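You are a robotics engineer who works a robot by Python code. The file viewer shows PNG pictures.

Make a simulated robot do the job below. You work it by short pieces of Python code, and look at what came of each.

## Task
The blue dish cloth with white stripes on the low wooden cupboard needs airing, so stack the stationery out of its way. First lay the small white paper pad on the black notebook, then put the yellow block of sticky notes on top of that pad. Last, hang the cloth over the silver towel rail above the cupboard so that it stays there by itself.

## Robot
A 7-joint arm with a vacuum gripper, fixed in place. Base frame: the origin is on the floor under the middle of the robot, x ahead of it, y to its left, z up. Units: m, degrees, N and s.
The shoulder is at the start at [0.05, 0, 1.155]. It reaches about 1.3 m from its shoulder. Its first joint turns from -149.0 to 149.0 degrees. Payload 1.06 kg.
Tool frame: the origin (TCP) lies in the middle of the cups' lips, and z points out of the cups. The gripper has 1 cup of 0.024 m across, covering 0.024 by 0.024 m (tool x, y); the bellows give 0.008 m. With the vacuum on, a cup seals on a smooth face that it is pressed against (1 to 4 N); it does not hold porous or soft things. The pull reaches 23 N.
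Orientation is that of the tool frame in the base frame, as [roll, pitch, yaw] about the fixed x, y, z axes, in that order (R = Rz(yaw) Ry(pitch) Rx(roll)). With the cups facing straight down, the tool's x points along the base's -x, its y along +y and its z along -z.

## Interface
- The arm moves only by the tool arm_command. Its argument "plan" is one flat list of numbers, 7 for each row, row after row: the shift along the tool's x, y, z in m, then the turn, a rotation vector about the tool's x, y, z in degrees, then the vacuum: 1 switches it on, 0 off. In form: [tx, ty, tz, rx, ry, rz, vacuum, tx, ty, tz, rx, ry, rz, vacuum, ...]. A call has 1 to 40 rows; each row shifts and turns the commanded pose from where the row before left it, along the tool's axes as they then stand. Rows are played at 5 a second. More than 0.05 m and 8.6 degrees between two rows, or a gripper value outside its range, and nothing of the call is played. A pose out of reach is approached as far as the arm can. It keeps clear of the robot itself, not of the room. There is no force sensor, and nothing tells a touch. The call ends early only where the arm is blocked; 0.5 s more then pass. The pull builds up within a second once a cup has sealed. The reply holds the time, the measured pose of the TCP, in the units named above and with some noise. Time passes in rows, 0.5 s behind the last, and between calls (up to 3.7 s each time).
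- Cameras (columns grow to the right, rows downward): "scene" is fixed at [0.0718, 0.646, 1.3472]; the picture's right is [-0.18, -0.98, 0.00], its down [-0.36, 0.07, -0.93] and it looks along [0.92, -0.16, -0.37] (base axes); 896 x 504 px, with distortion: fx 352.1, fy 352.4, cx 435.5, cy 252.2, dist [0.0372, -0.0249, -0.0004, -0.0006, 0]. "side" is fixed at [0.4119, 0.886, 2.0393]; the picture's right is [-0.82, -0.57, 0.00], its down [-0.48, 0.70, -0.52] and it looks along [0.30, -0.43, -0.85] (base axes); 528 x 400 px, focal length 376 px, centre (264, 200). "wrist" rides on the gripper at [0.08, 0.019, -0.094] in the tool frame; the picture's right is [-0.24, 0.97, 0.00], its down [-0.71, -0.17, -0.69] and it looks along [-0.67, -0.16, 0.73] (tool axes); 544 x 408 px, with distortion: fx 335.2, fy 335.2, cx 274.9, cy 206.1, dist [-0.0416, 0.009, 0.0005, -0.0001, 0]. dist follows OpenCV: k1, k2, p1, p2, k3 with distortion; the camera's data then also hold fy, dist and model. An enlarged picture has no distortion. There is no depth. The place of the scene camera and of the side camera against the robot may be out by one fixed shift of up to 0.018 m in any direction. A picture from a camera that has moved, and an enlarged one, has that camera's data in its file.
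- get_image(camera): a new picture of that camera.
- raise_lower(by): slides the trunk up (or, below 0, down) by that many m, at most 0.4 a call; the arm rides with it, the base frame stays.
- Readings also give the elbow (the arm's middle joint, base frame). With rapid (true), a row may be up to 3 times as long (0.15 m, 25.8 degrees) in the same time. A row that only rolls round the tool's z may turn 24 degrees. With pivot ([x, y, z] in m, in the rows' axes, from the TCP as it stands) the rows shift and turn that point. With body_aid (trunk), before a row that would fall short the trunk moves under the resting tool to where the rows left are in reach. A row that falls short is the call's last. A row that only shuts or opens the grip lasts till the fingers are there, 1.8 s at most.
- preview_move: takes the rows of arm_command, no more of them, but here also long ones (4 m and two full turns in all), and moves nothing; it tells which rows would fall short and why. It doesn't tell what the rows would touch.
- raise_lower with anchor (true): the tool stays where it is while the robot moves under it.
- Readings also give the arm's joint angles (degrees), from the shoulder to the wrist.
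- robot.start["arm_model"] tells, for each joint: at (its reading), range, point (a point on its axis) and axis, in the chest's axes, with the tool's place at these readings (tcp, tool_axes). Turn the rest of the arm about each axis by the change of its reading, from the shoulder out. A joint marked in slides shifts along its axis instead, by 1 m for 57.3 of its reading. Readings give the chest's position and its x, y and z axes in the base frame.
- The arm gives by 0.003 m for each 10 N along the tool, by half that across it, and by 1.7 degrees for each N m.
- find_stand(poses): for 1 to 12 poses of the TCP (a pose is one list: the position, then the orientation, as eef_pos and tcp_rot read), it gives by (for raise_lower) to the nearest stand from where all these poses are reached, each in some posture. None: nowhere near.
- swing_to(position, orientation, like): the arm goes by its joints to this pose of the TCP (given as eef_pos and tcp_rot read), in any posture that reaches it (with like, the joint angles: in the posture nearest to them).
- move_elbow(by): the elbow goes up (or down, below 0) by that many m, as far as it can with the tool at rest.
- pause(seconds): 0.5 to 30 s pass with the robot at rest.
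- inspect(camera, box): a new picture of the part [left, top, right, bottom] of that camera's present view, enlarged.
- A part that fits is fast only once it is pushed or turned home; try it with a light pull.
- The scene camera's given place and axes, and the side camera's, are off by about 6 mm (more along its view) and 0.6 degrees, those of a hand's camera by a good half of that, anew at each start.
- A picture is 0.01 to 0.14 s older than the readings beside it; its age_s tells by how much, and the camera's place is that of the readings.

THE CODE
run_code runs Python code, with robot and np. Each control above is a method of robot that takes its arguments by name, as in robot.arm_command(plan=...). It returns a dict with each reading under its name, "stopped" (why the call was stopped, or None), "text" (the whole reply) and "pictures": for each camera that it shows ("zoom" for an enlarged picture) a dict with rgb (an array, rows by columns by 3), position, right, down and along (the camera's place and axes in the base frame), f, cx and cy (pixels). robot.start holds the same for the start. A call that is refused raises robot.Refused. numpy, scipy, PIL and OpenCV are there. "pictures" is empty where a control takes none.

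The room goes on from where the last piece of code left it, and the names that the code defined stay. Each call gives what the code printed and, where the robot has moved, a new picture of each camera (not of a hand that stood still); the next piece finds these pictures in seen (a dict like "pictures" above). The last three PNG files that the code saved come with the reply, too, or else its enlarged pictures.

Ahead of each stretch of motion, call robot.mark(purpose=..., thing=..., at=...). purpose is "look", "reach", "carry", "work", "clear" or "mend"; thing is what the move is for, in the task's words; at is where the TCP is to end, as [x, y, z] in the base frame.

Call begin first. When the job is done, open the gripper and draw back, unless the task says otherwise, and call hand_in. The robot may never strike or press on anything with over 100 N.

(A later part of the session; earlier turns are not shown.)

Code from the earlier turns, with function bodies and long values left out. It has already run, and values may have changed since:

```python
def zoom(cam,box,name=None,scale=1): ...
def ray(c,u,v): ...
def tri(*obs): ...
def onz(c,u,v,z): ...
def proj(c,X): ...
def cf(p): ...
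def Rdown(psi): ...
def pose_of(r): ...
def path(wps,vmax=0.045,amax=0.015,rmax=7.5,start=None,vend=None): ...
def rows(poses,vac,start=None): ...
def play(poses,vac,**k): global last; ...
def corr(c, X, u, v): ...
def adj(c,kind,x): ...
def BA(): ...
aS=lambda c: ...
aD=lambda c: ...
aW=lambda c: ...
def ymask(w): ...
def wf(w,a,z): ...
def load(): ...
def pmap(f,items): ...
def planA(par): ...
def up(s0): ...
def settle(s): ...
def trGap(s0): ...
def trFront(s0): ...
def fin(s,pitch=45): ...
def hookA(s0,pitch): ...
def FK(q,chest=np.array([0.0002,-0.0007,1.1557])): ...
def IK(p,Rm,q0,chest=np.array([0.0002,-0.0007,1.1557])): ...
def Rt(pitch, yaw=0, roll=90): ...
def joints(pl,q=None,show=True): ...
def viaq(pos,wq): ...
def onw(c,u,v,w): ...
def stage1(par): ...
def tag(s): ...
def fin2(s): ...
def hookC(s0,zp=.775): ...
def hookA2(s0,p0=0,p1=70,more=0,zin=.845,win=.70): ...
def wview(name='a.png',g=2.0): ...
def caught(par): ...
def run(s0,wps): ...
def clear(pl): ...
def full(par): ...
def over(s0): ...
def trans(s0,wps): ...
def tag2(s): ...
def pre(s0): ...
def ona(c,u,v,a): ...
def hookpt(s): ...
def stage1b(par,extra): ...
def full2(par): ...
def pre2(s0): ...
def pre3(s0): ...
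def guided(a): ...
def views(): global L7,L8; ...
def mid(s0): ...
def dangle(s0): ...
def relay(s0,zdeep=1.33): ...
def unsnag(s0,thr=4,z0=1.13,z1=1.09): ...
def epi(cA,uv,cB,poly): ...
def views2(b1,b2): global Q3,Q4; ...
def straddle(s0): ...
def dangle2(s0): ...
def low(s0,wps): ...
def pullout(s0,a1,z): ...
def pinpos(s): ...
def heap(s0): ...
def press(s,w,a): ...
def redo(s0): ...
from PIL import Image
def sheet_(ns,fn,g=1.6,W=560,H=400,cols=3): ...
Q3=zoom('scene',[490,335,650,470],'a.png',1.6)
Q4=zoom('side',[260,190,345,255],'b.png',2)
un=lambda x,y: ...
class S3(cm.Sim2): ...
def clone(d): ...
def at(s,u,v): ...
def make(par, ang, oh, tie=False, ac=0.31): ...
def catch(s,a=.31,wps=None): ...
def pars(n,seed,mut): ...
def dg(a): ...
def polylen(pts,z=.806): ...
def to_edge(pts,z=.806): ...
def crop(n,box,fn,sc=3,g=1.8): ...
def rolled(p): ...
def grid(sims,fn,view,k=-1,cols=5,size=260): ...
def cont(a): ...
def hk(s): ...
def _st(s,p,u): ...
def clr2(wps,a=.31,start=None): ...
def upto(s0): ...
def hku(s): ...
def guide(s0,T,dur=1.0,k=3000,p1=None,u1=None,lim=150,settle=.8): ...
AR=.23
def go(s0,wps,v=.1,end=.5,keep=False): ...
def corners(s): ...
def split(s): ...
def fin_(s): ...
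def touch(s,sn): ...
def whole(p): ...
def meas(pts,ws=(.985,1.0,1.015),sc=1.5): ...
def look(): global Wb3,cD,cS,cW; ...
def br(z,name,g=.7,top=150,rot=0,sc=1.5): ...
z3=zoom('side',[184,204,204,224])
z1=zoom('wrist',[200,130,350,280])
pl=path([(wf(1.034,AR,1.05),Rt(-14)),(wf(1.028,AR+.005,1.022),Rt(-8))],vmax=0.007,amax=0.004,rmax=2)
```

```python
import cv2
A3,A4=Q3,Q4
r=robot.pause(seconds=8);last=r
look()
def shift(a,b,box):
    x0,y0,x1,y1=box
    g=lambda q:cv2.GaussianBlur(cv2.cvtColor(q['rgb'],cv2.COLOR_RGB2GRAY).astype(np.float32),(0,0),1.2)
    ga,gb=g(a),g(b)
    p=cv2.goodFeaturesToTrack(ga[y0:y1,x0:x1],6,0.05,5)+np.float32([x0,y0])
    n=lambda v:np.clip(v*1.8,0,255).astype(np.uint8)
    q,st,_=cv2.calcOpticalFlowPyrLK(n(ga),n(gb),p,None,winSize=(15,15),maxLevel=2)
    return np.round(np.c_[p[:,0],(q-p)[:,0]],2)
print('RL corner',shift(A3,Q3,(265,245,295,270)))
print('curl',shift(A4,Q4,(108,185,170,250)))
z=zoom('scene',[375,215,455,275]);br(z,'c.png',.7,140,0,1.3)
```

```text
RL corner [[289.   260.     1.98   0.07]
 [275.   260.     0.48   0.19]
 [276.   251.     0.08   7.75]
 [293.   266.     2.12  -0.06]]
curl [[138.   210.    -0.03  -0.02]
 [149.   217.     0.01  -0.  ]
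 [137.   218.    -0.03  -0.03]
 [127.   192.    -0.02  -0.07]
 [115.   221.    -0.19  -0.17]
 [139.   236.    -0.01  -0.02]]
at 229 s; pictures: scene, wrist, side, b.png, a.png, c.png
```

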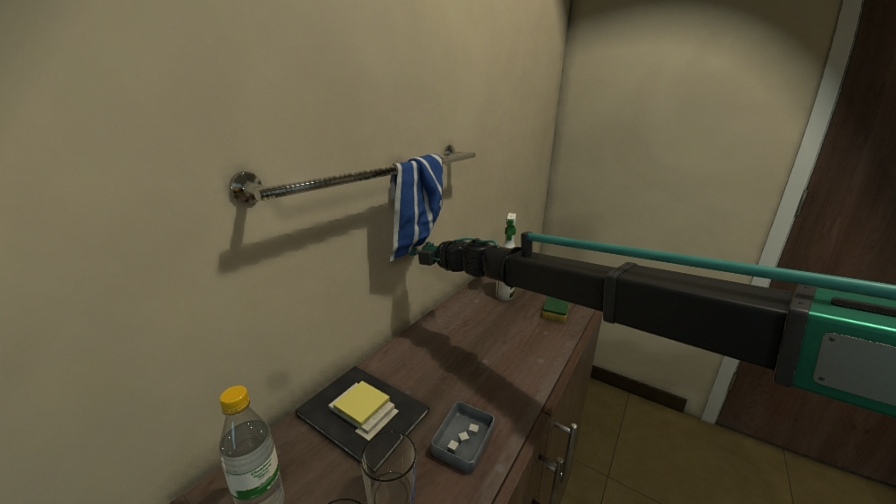

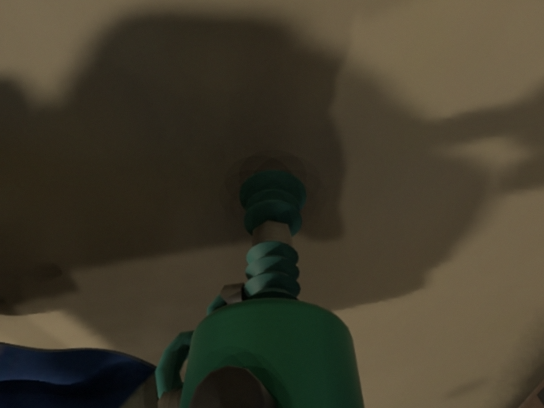

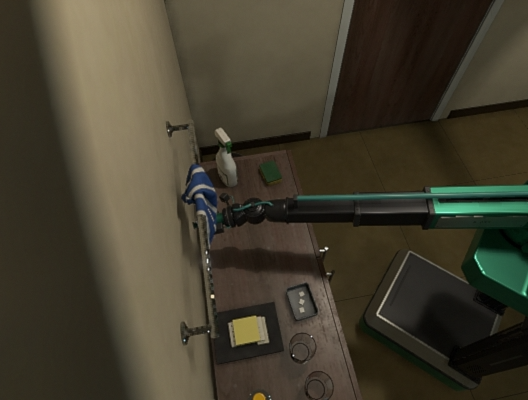

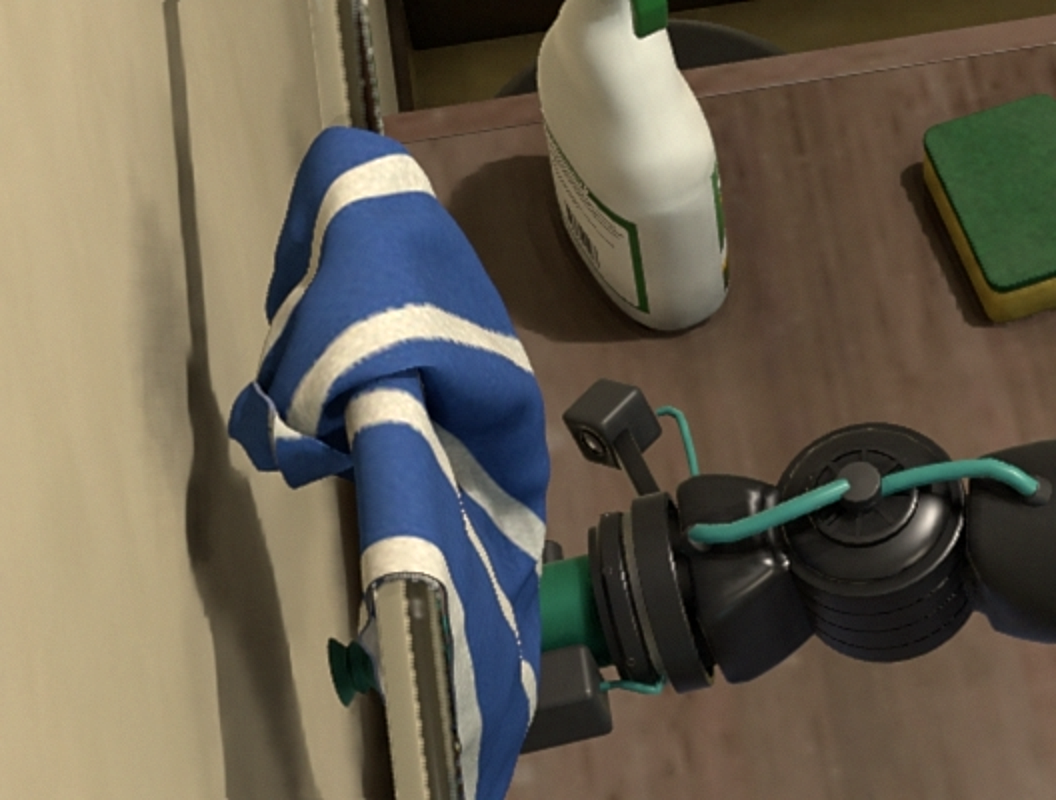

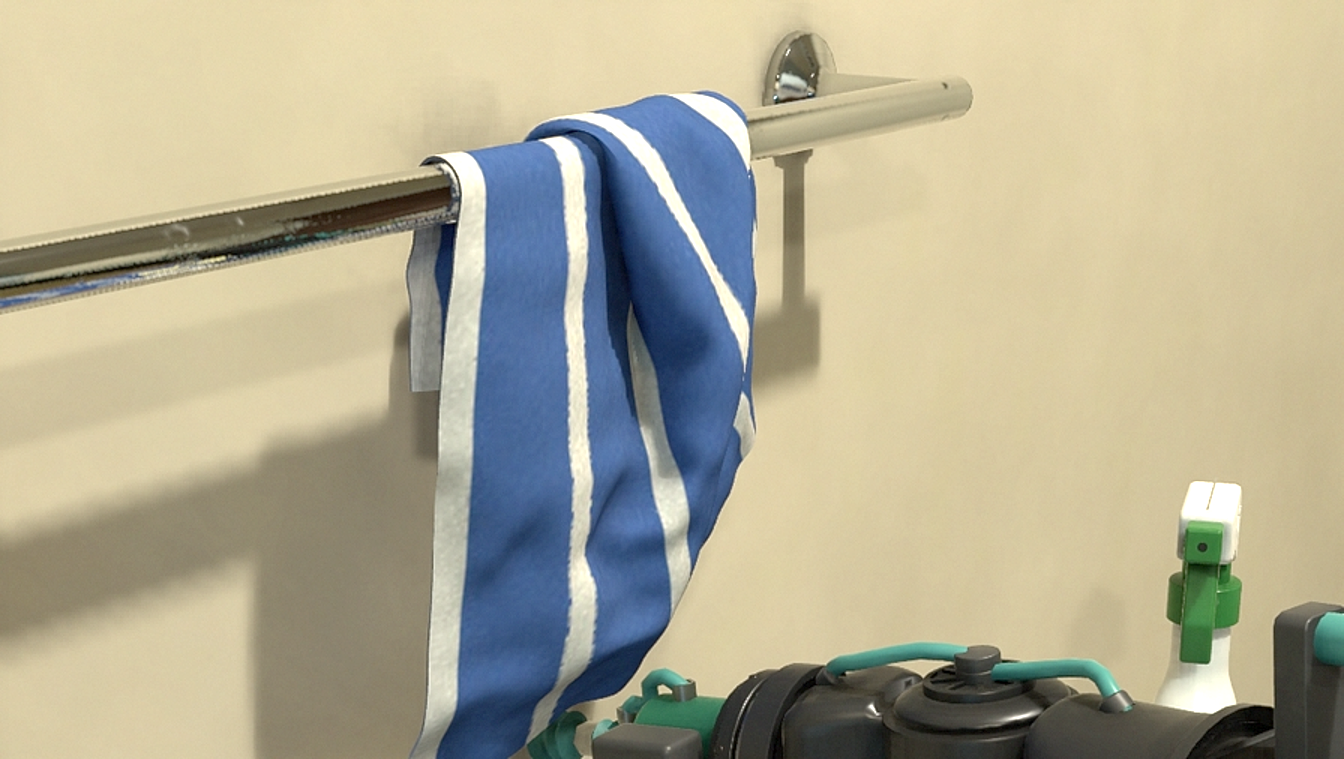

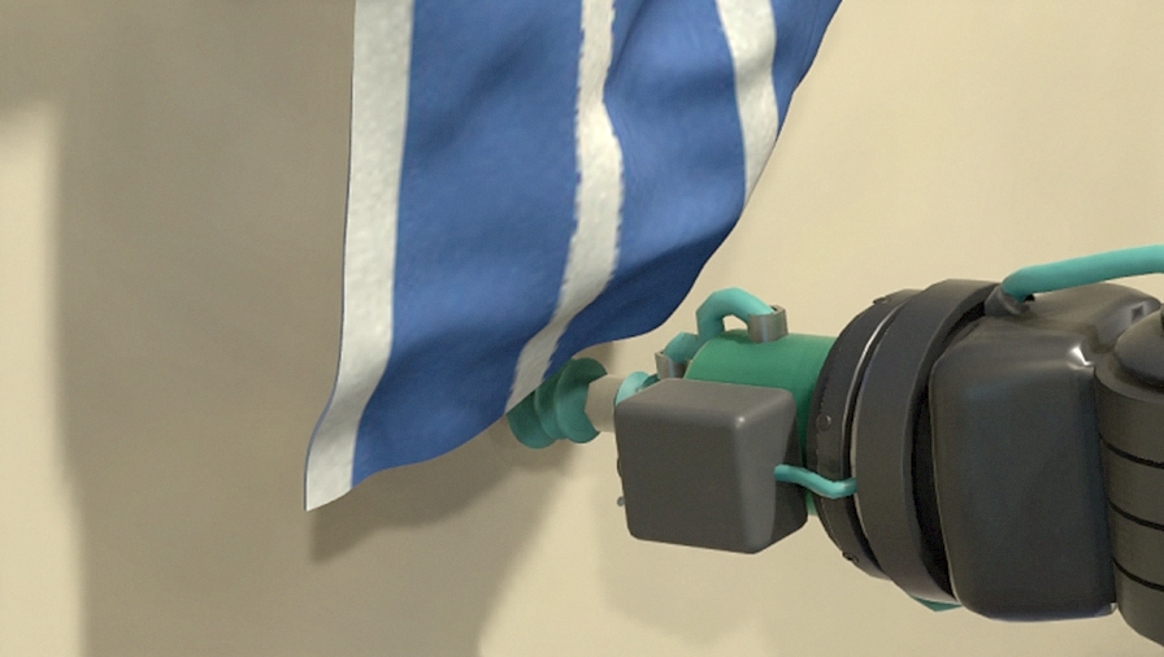

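```python
B3,B4=Q3,Q4
pl=path([(wf(0.92,0.235,1.012),Rt(-5)),(wf(0.76,0.235,1.02),Rt(0))],vmax=0.04,amax=0.012,rmax=4)
qs=joints(pl);print(clear(pl))
print(robot.preview_move(plan=rows(pl,0))['text'])
robot.mark(purpose='clear',thing='blue dish cloth',at=list(map(float,pl[-1][0])))
r=play(pl,0)
look()
```

```text
[1.018 0.235 1.02 ] [-31.  82.  11.   9. -91.  14.  -1.]
[0.996 0.235 1.018] [-31.  82.  10.   9. -87.  14.  -5.]
[0.965 0.235 1.014] [-30.  81.   9.   8. -81.  15. -11.]
[0.93  0.235 1.012] [-29.  80.   8.   7. -75.  16. -17.]
[0.894 0.235 1.012] [-28.  79.   7.   6. -70.  18. -22.]
[0.859 0.235 1.013] [-27.  79.   6.   5. -66.  19. -26.]
[0.823 0.235 1.014] [-27.  78.   5.   4. -62.  21. -30.]
[0.792 0.235 1.016] [-26.  77.   4.   4. -60.  23. -32.]
[0.771 0.235 1.019] [-25.  77.   4.   3. -59.  24. -34.]
[0.76  0.235 1.02 ] [-24.  77.   3.   3. -58.  24. -34.]
[0.1736 0.068  0.174 ]
every row is in reach
n 10 stopped None pos [0.7051 0.3714 1.0194] err [ 0.0015  0.0002 -0.0006] ang 0.14 joints [-24.3, 76.8, 3.0, 2.9, -59.0, 24.4, -33.4] chest [0.0001, -0.0006, 1.1557]
at 231 s; pictures: scene, wrist, side, c.png, b.png, a.png
```

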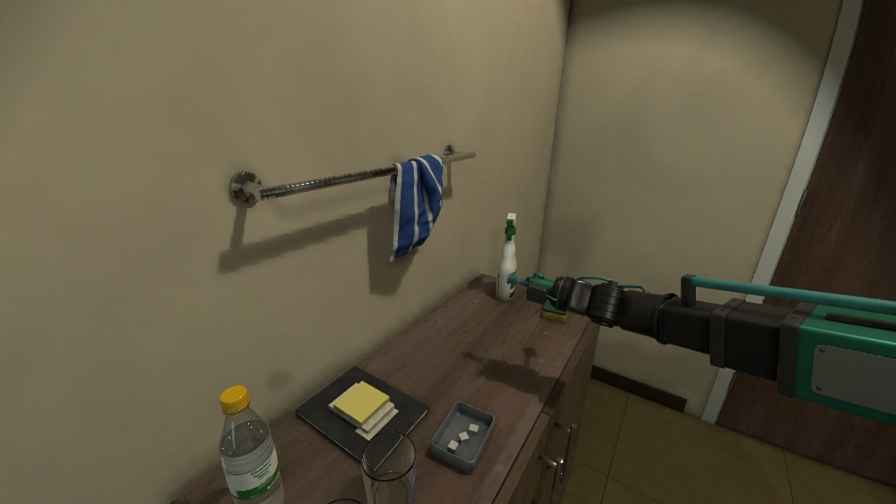

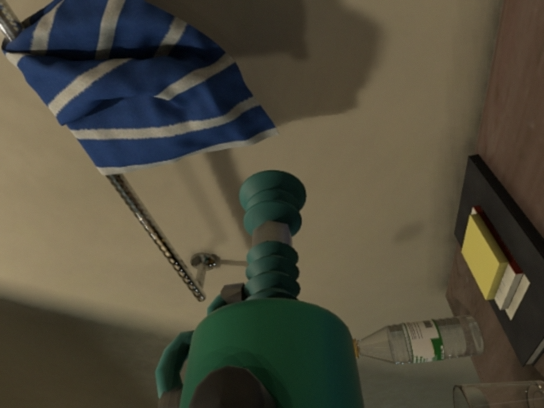

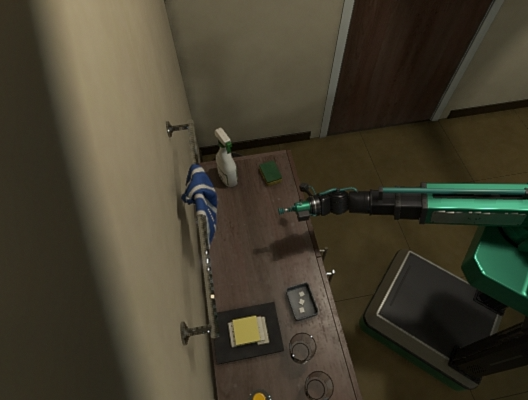

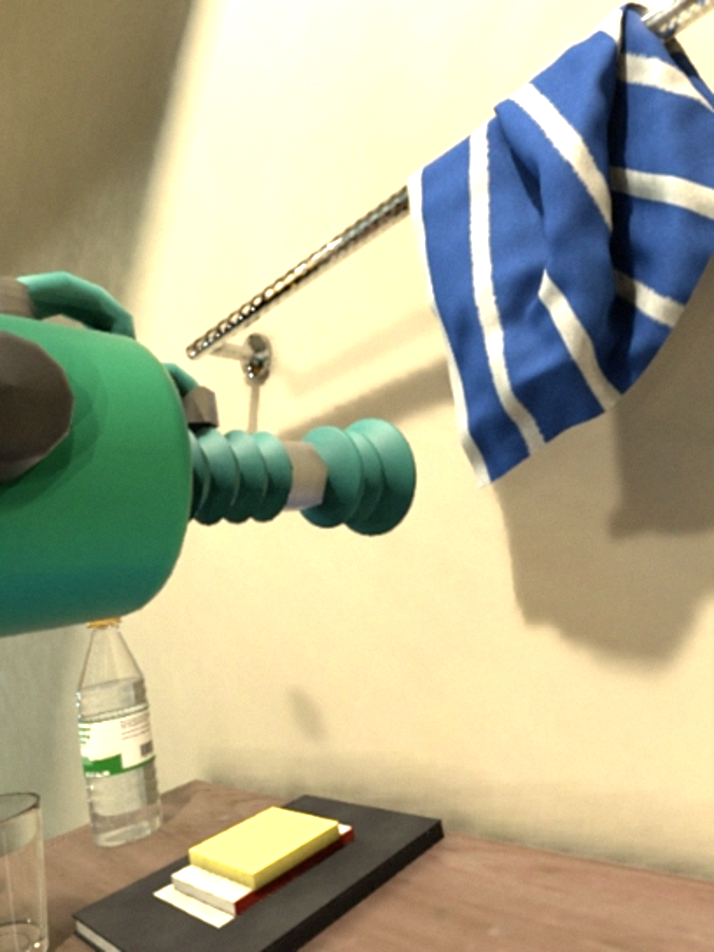

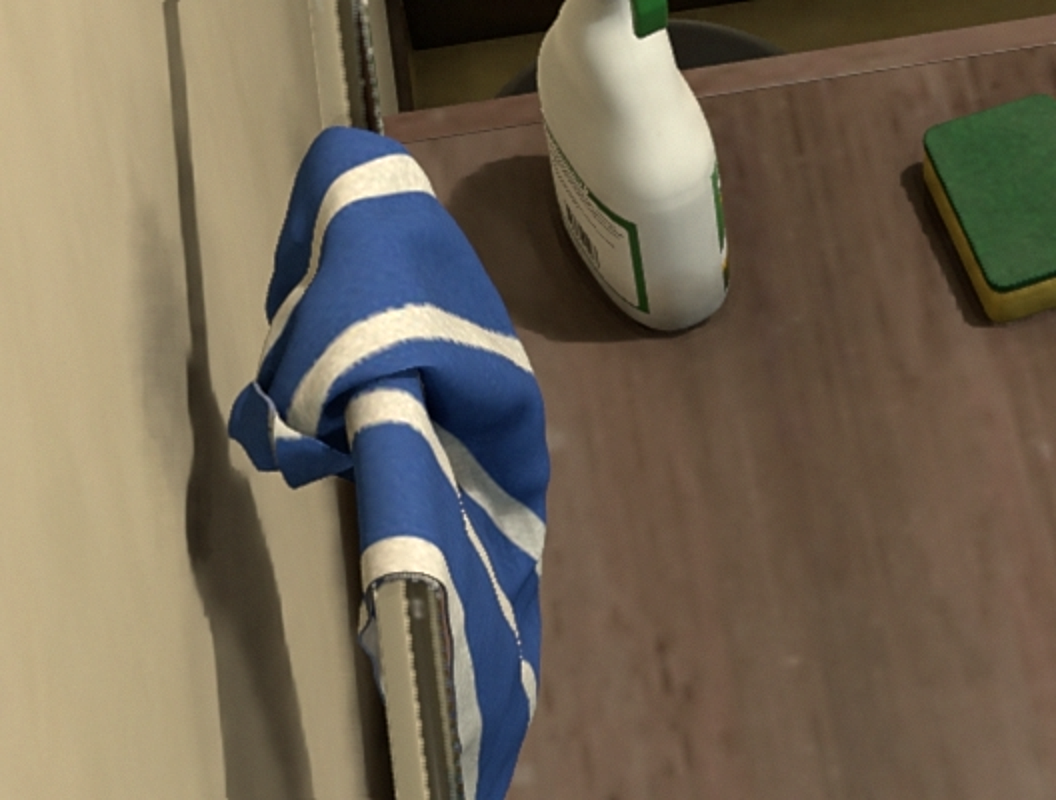

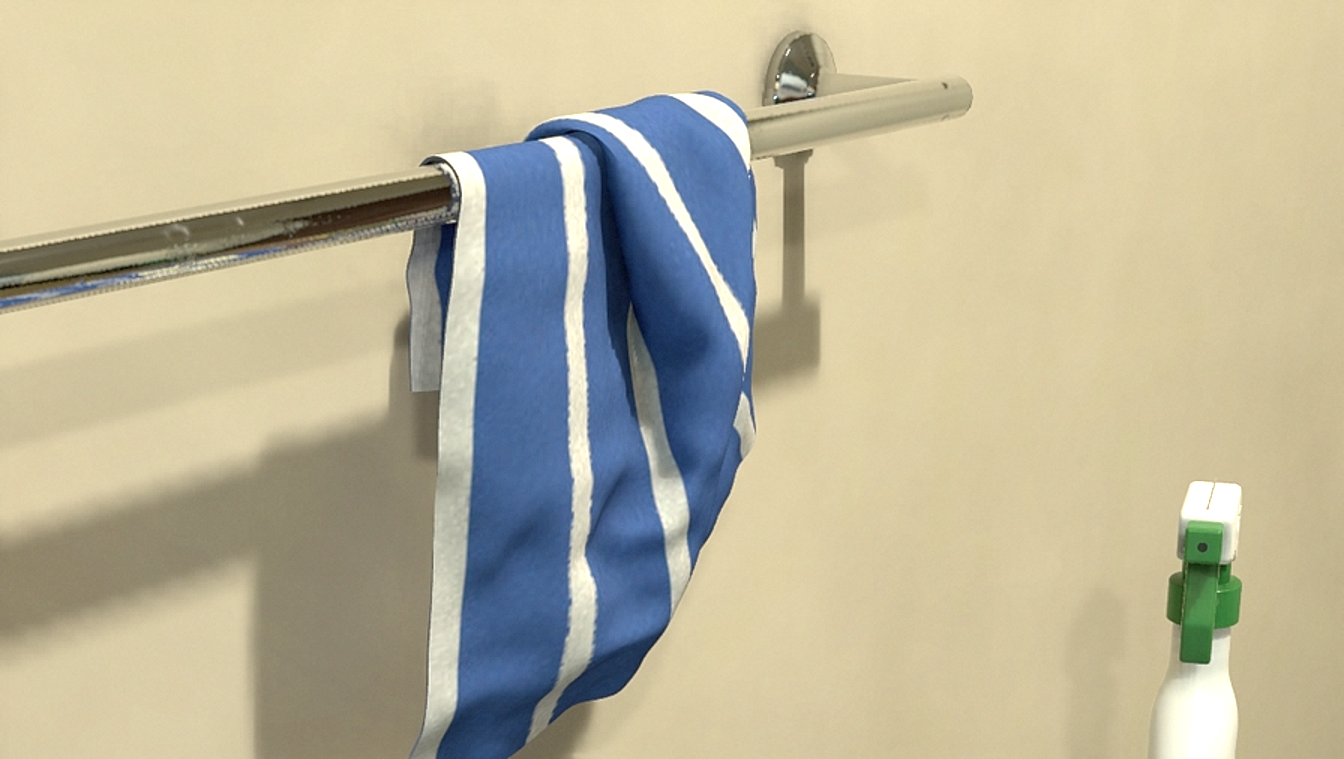

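```python
r=robot.pause(seconds=10);last=r
look()
print('RL corner',shift(B3,Q3,(265,245,298,270)))
print('curl',shift(B4,Q4,(108,185,170,250)))
z=zoom('wrist',[440,140,544,380]);br(z,'c.png',.8,140,-1,1.6)
s0=robot.start['pictures'];s1=robot.get_image(camera='scene')['pictures']['scene'];d1=robot.get_image(camera='side')['pictures']['side']
def pair(a,b,box,name,sc):
    x0,y0,x1,y1=box
    im=Image.fromarray(np.hstack([a['rgb'][y0:y1,x0:x1],b['rgb'][y0:y1,x0:x1]]))
    im.resize((int(im.width*sc),int(im.height*sc)),Image.BICUBIC).point(lambda v:min(255,int(v*1.6))).save(name)
pair(s0['scene'],s1,(200,130,630,504),'a.png',1.8)
pair(s0['side'],d1,(150,110,360,400),'b.png',3)
```

```text
RL corner [[291.   260.    -0.08   0.08]
 [275.   259.     0.08   0.11]
 [296.   256.    -0.04   0.22]
 [276.   251.    -0.03  -0.11]]
curl [[138.   210.     0.02   0.01]
 [149.   217.    -0.01  -0.01]
 [137.   218.     0.01  -0.  ]
 [115.   221.     0.1    0.15]
 [127.   191.     0.01   0.02]
 [143.   209.     0.02   0.02]]
at 241 s; pictures: scene, wrist, side, c.png, a.png, b.png
```

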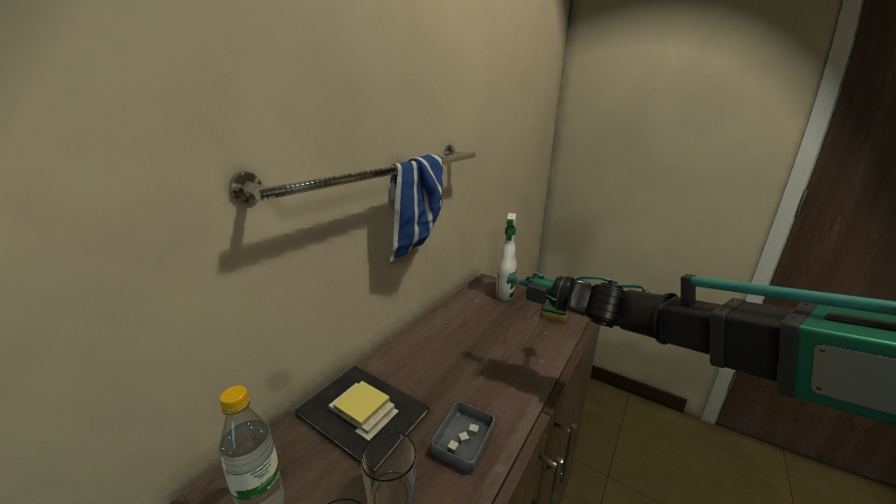

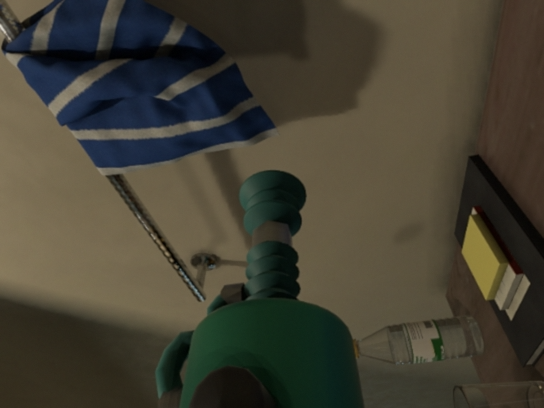

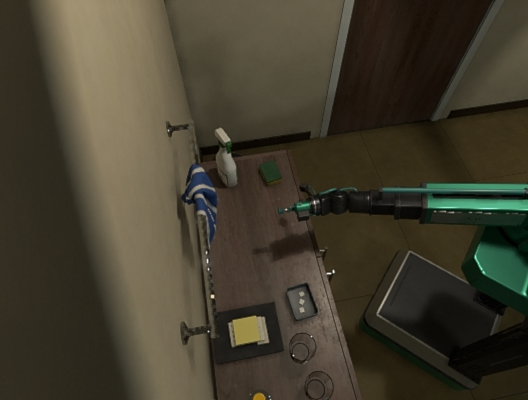

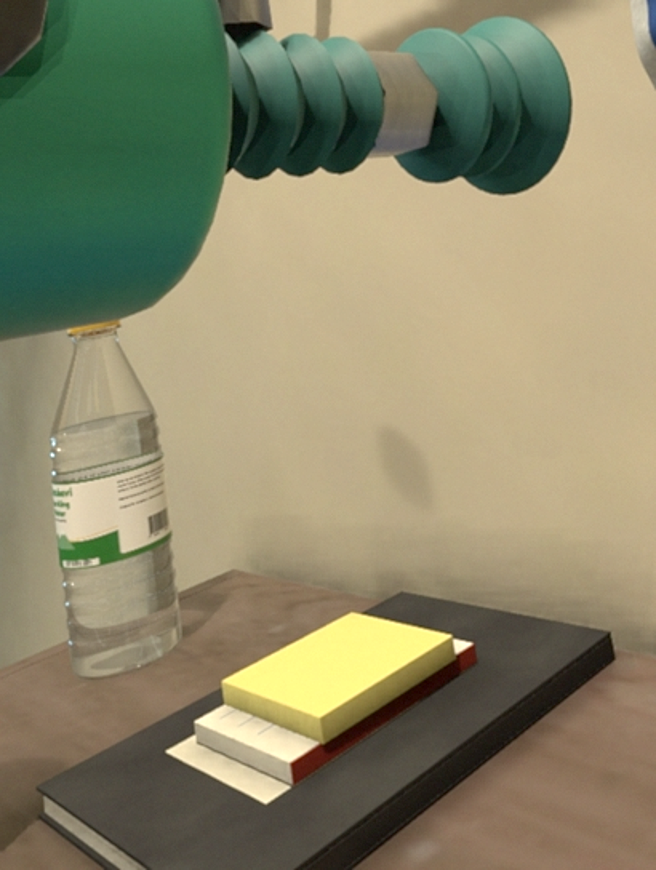

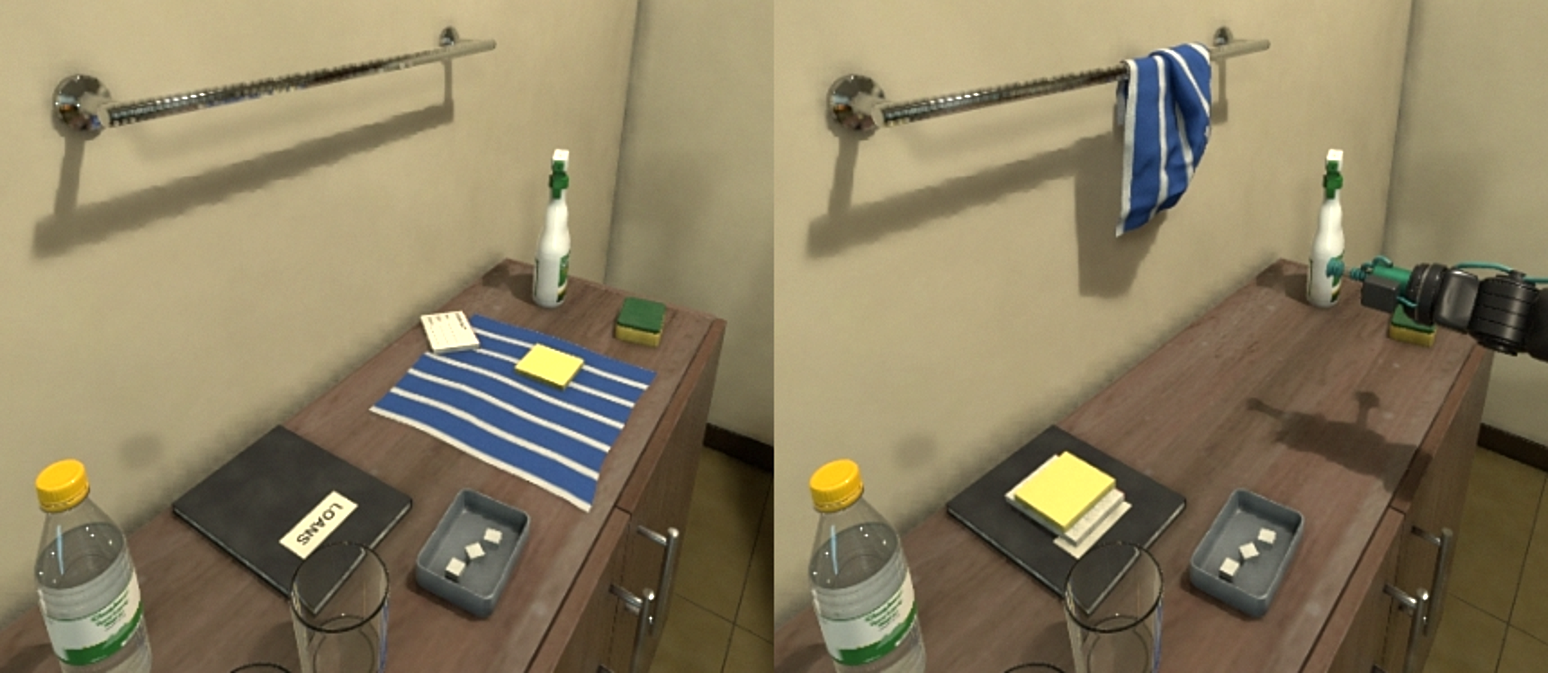

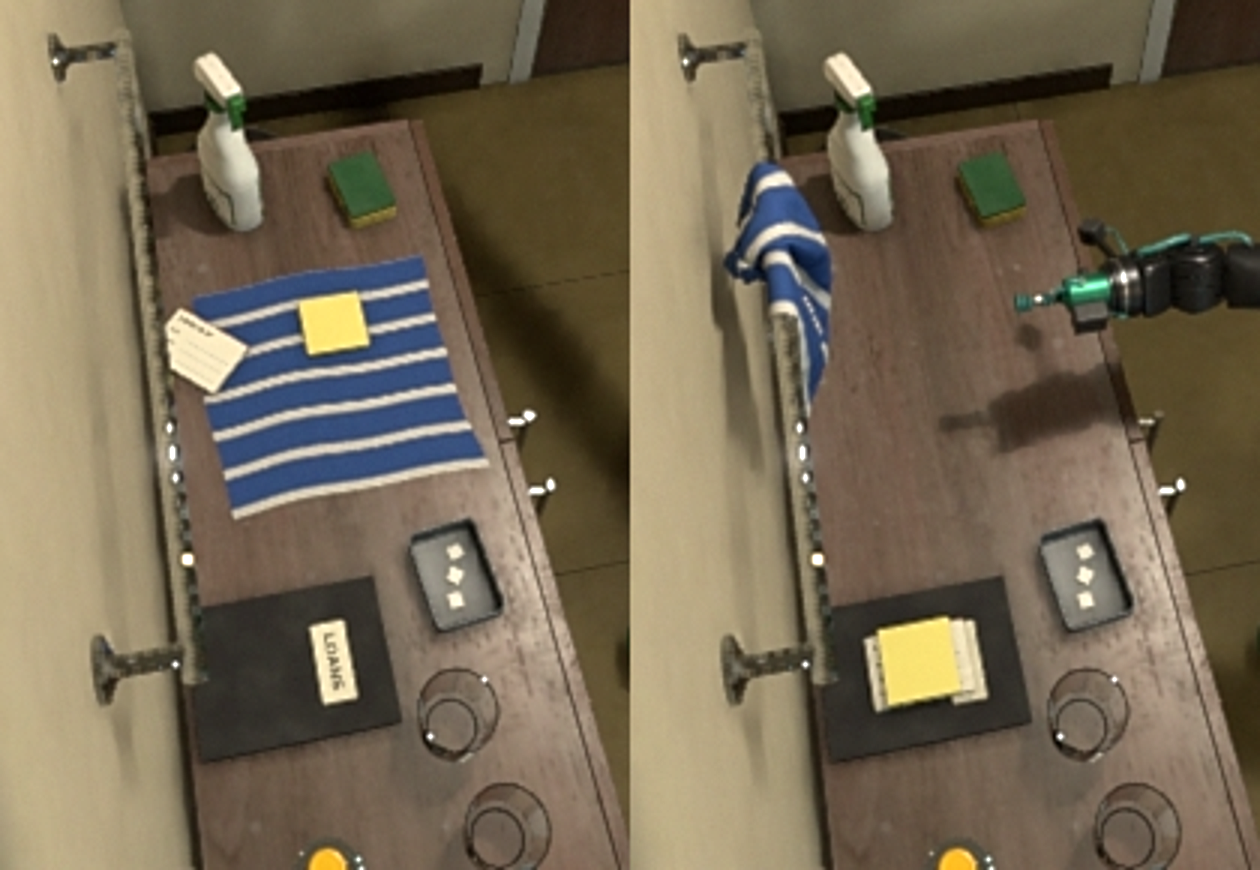

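Request:
hand_in()

```text
Handed in.
```

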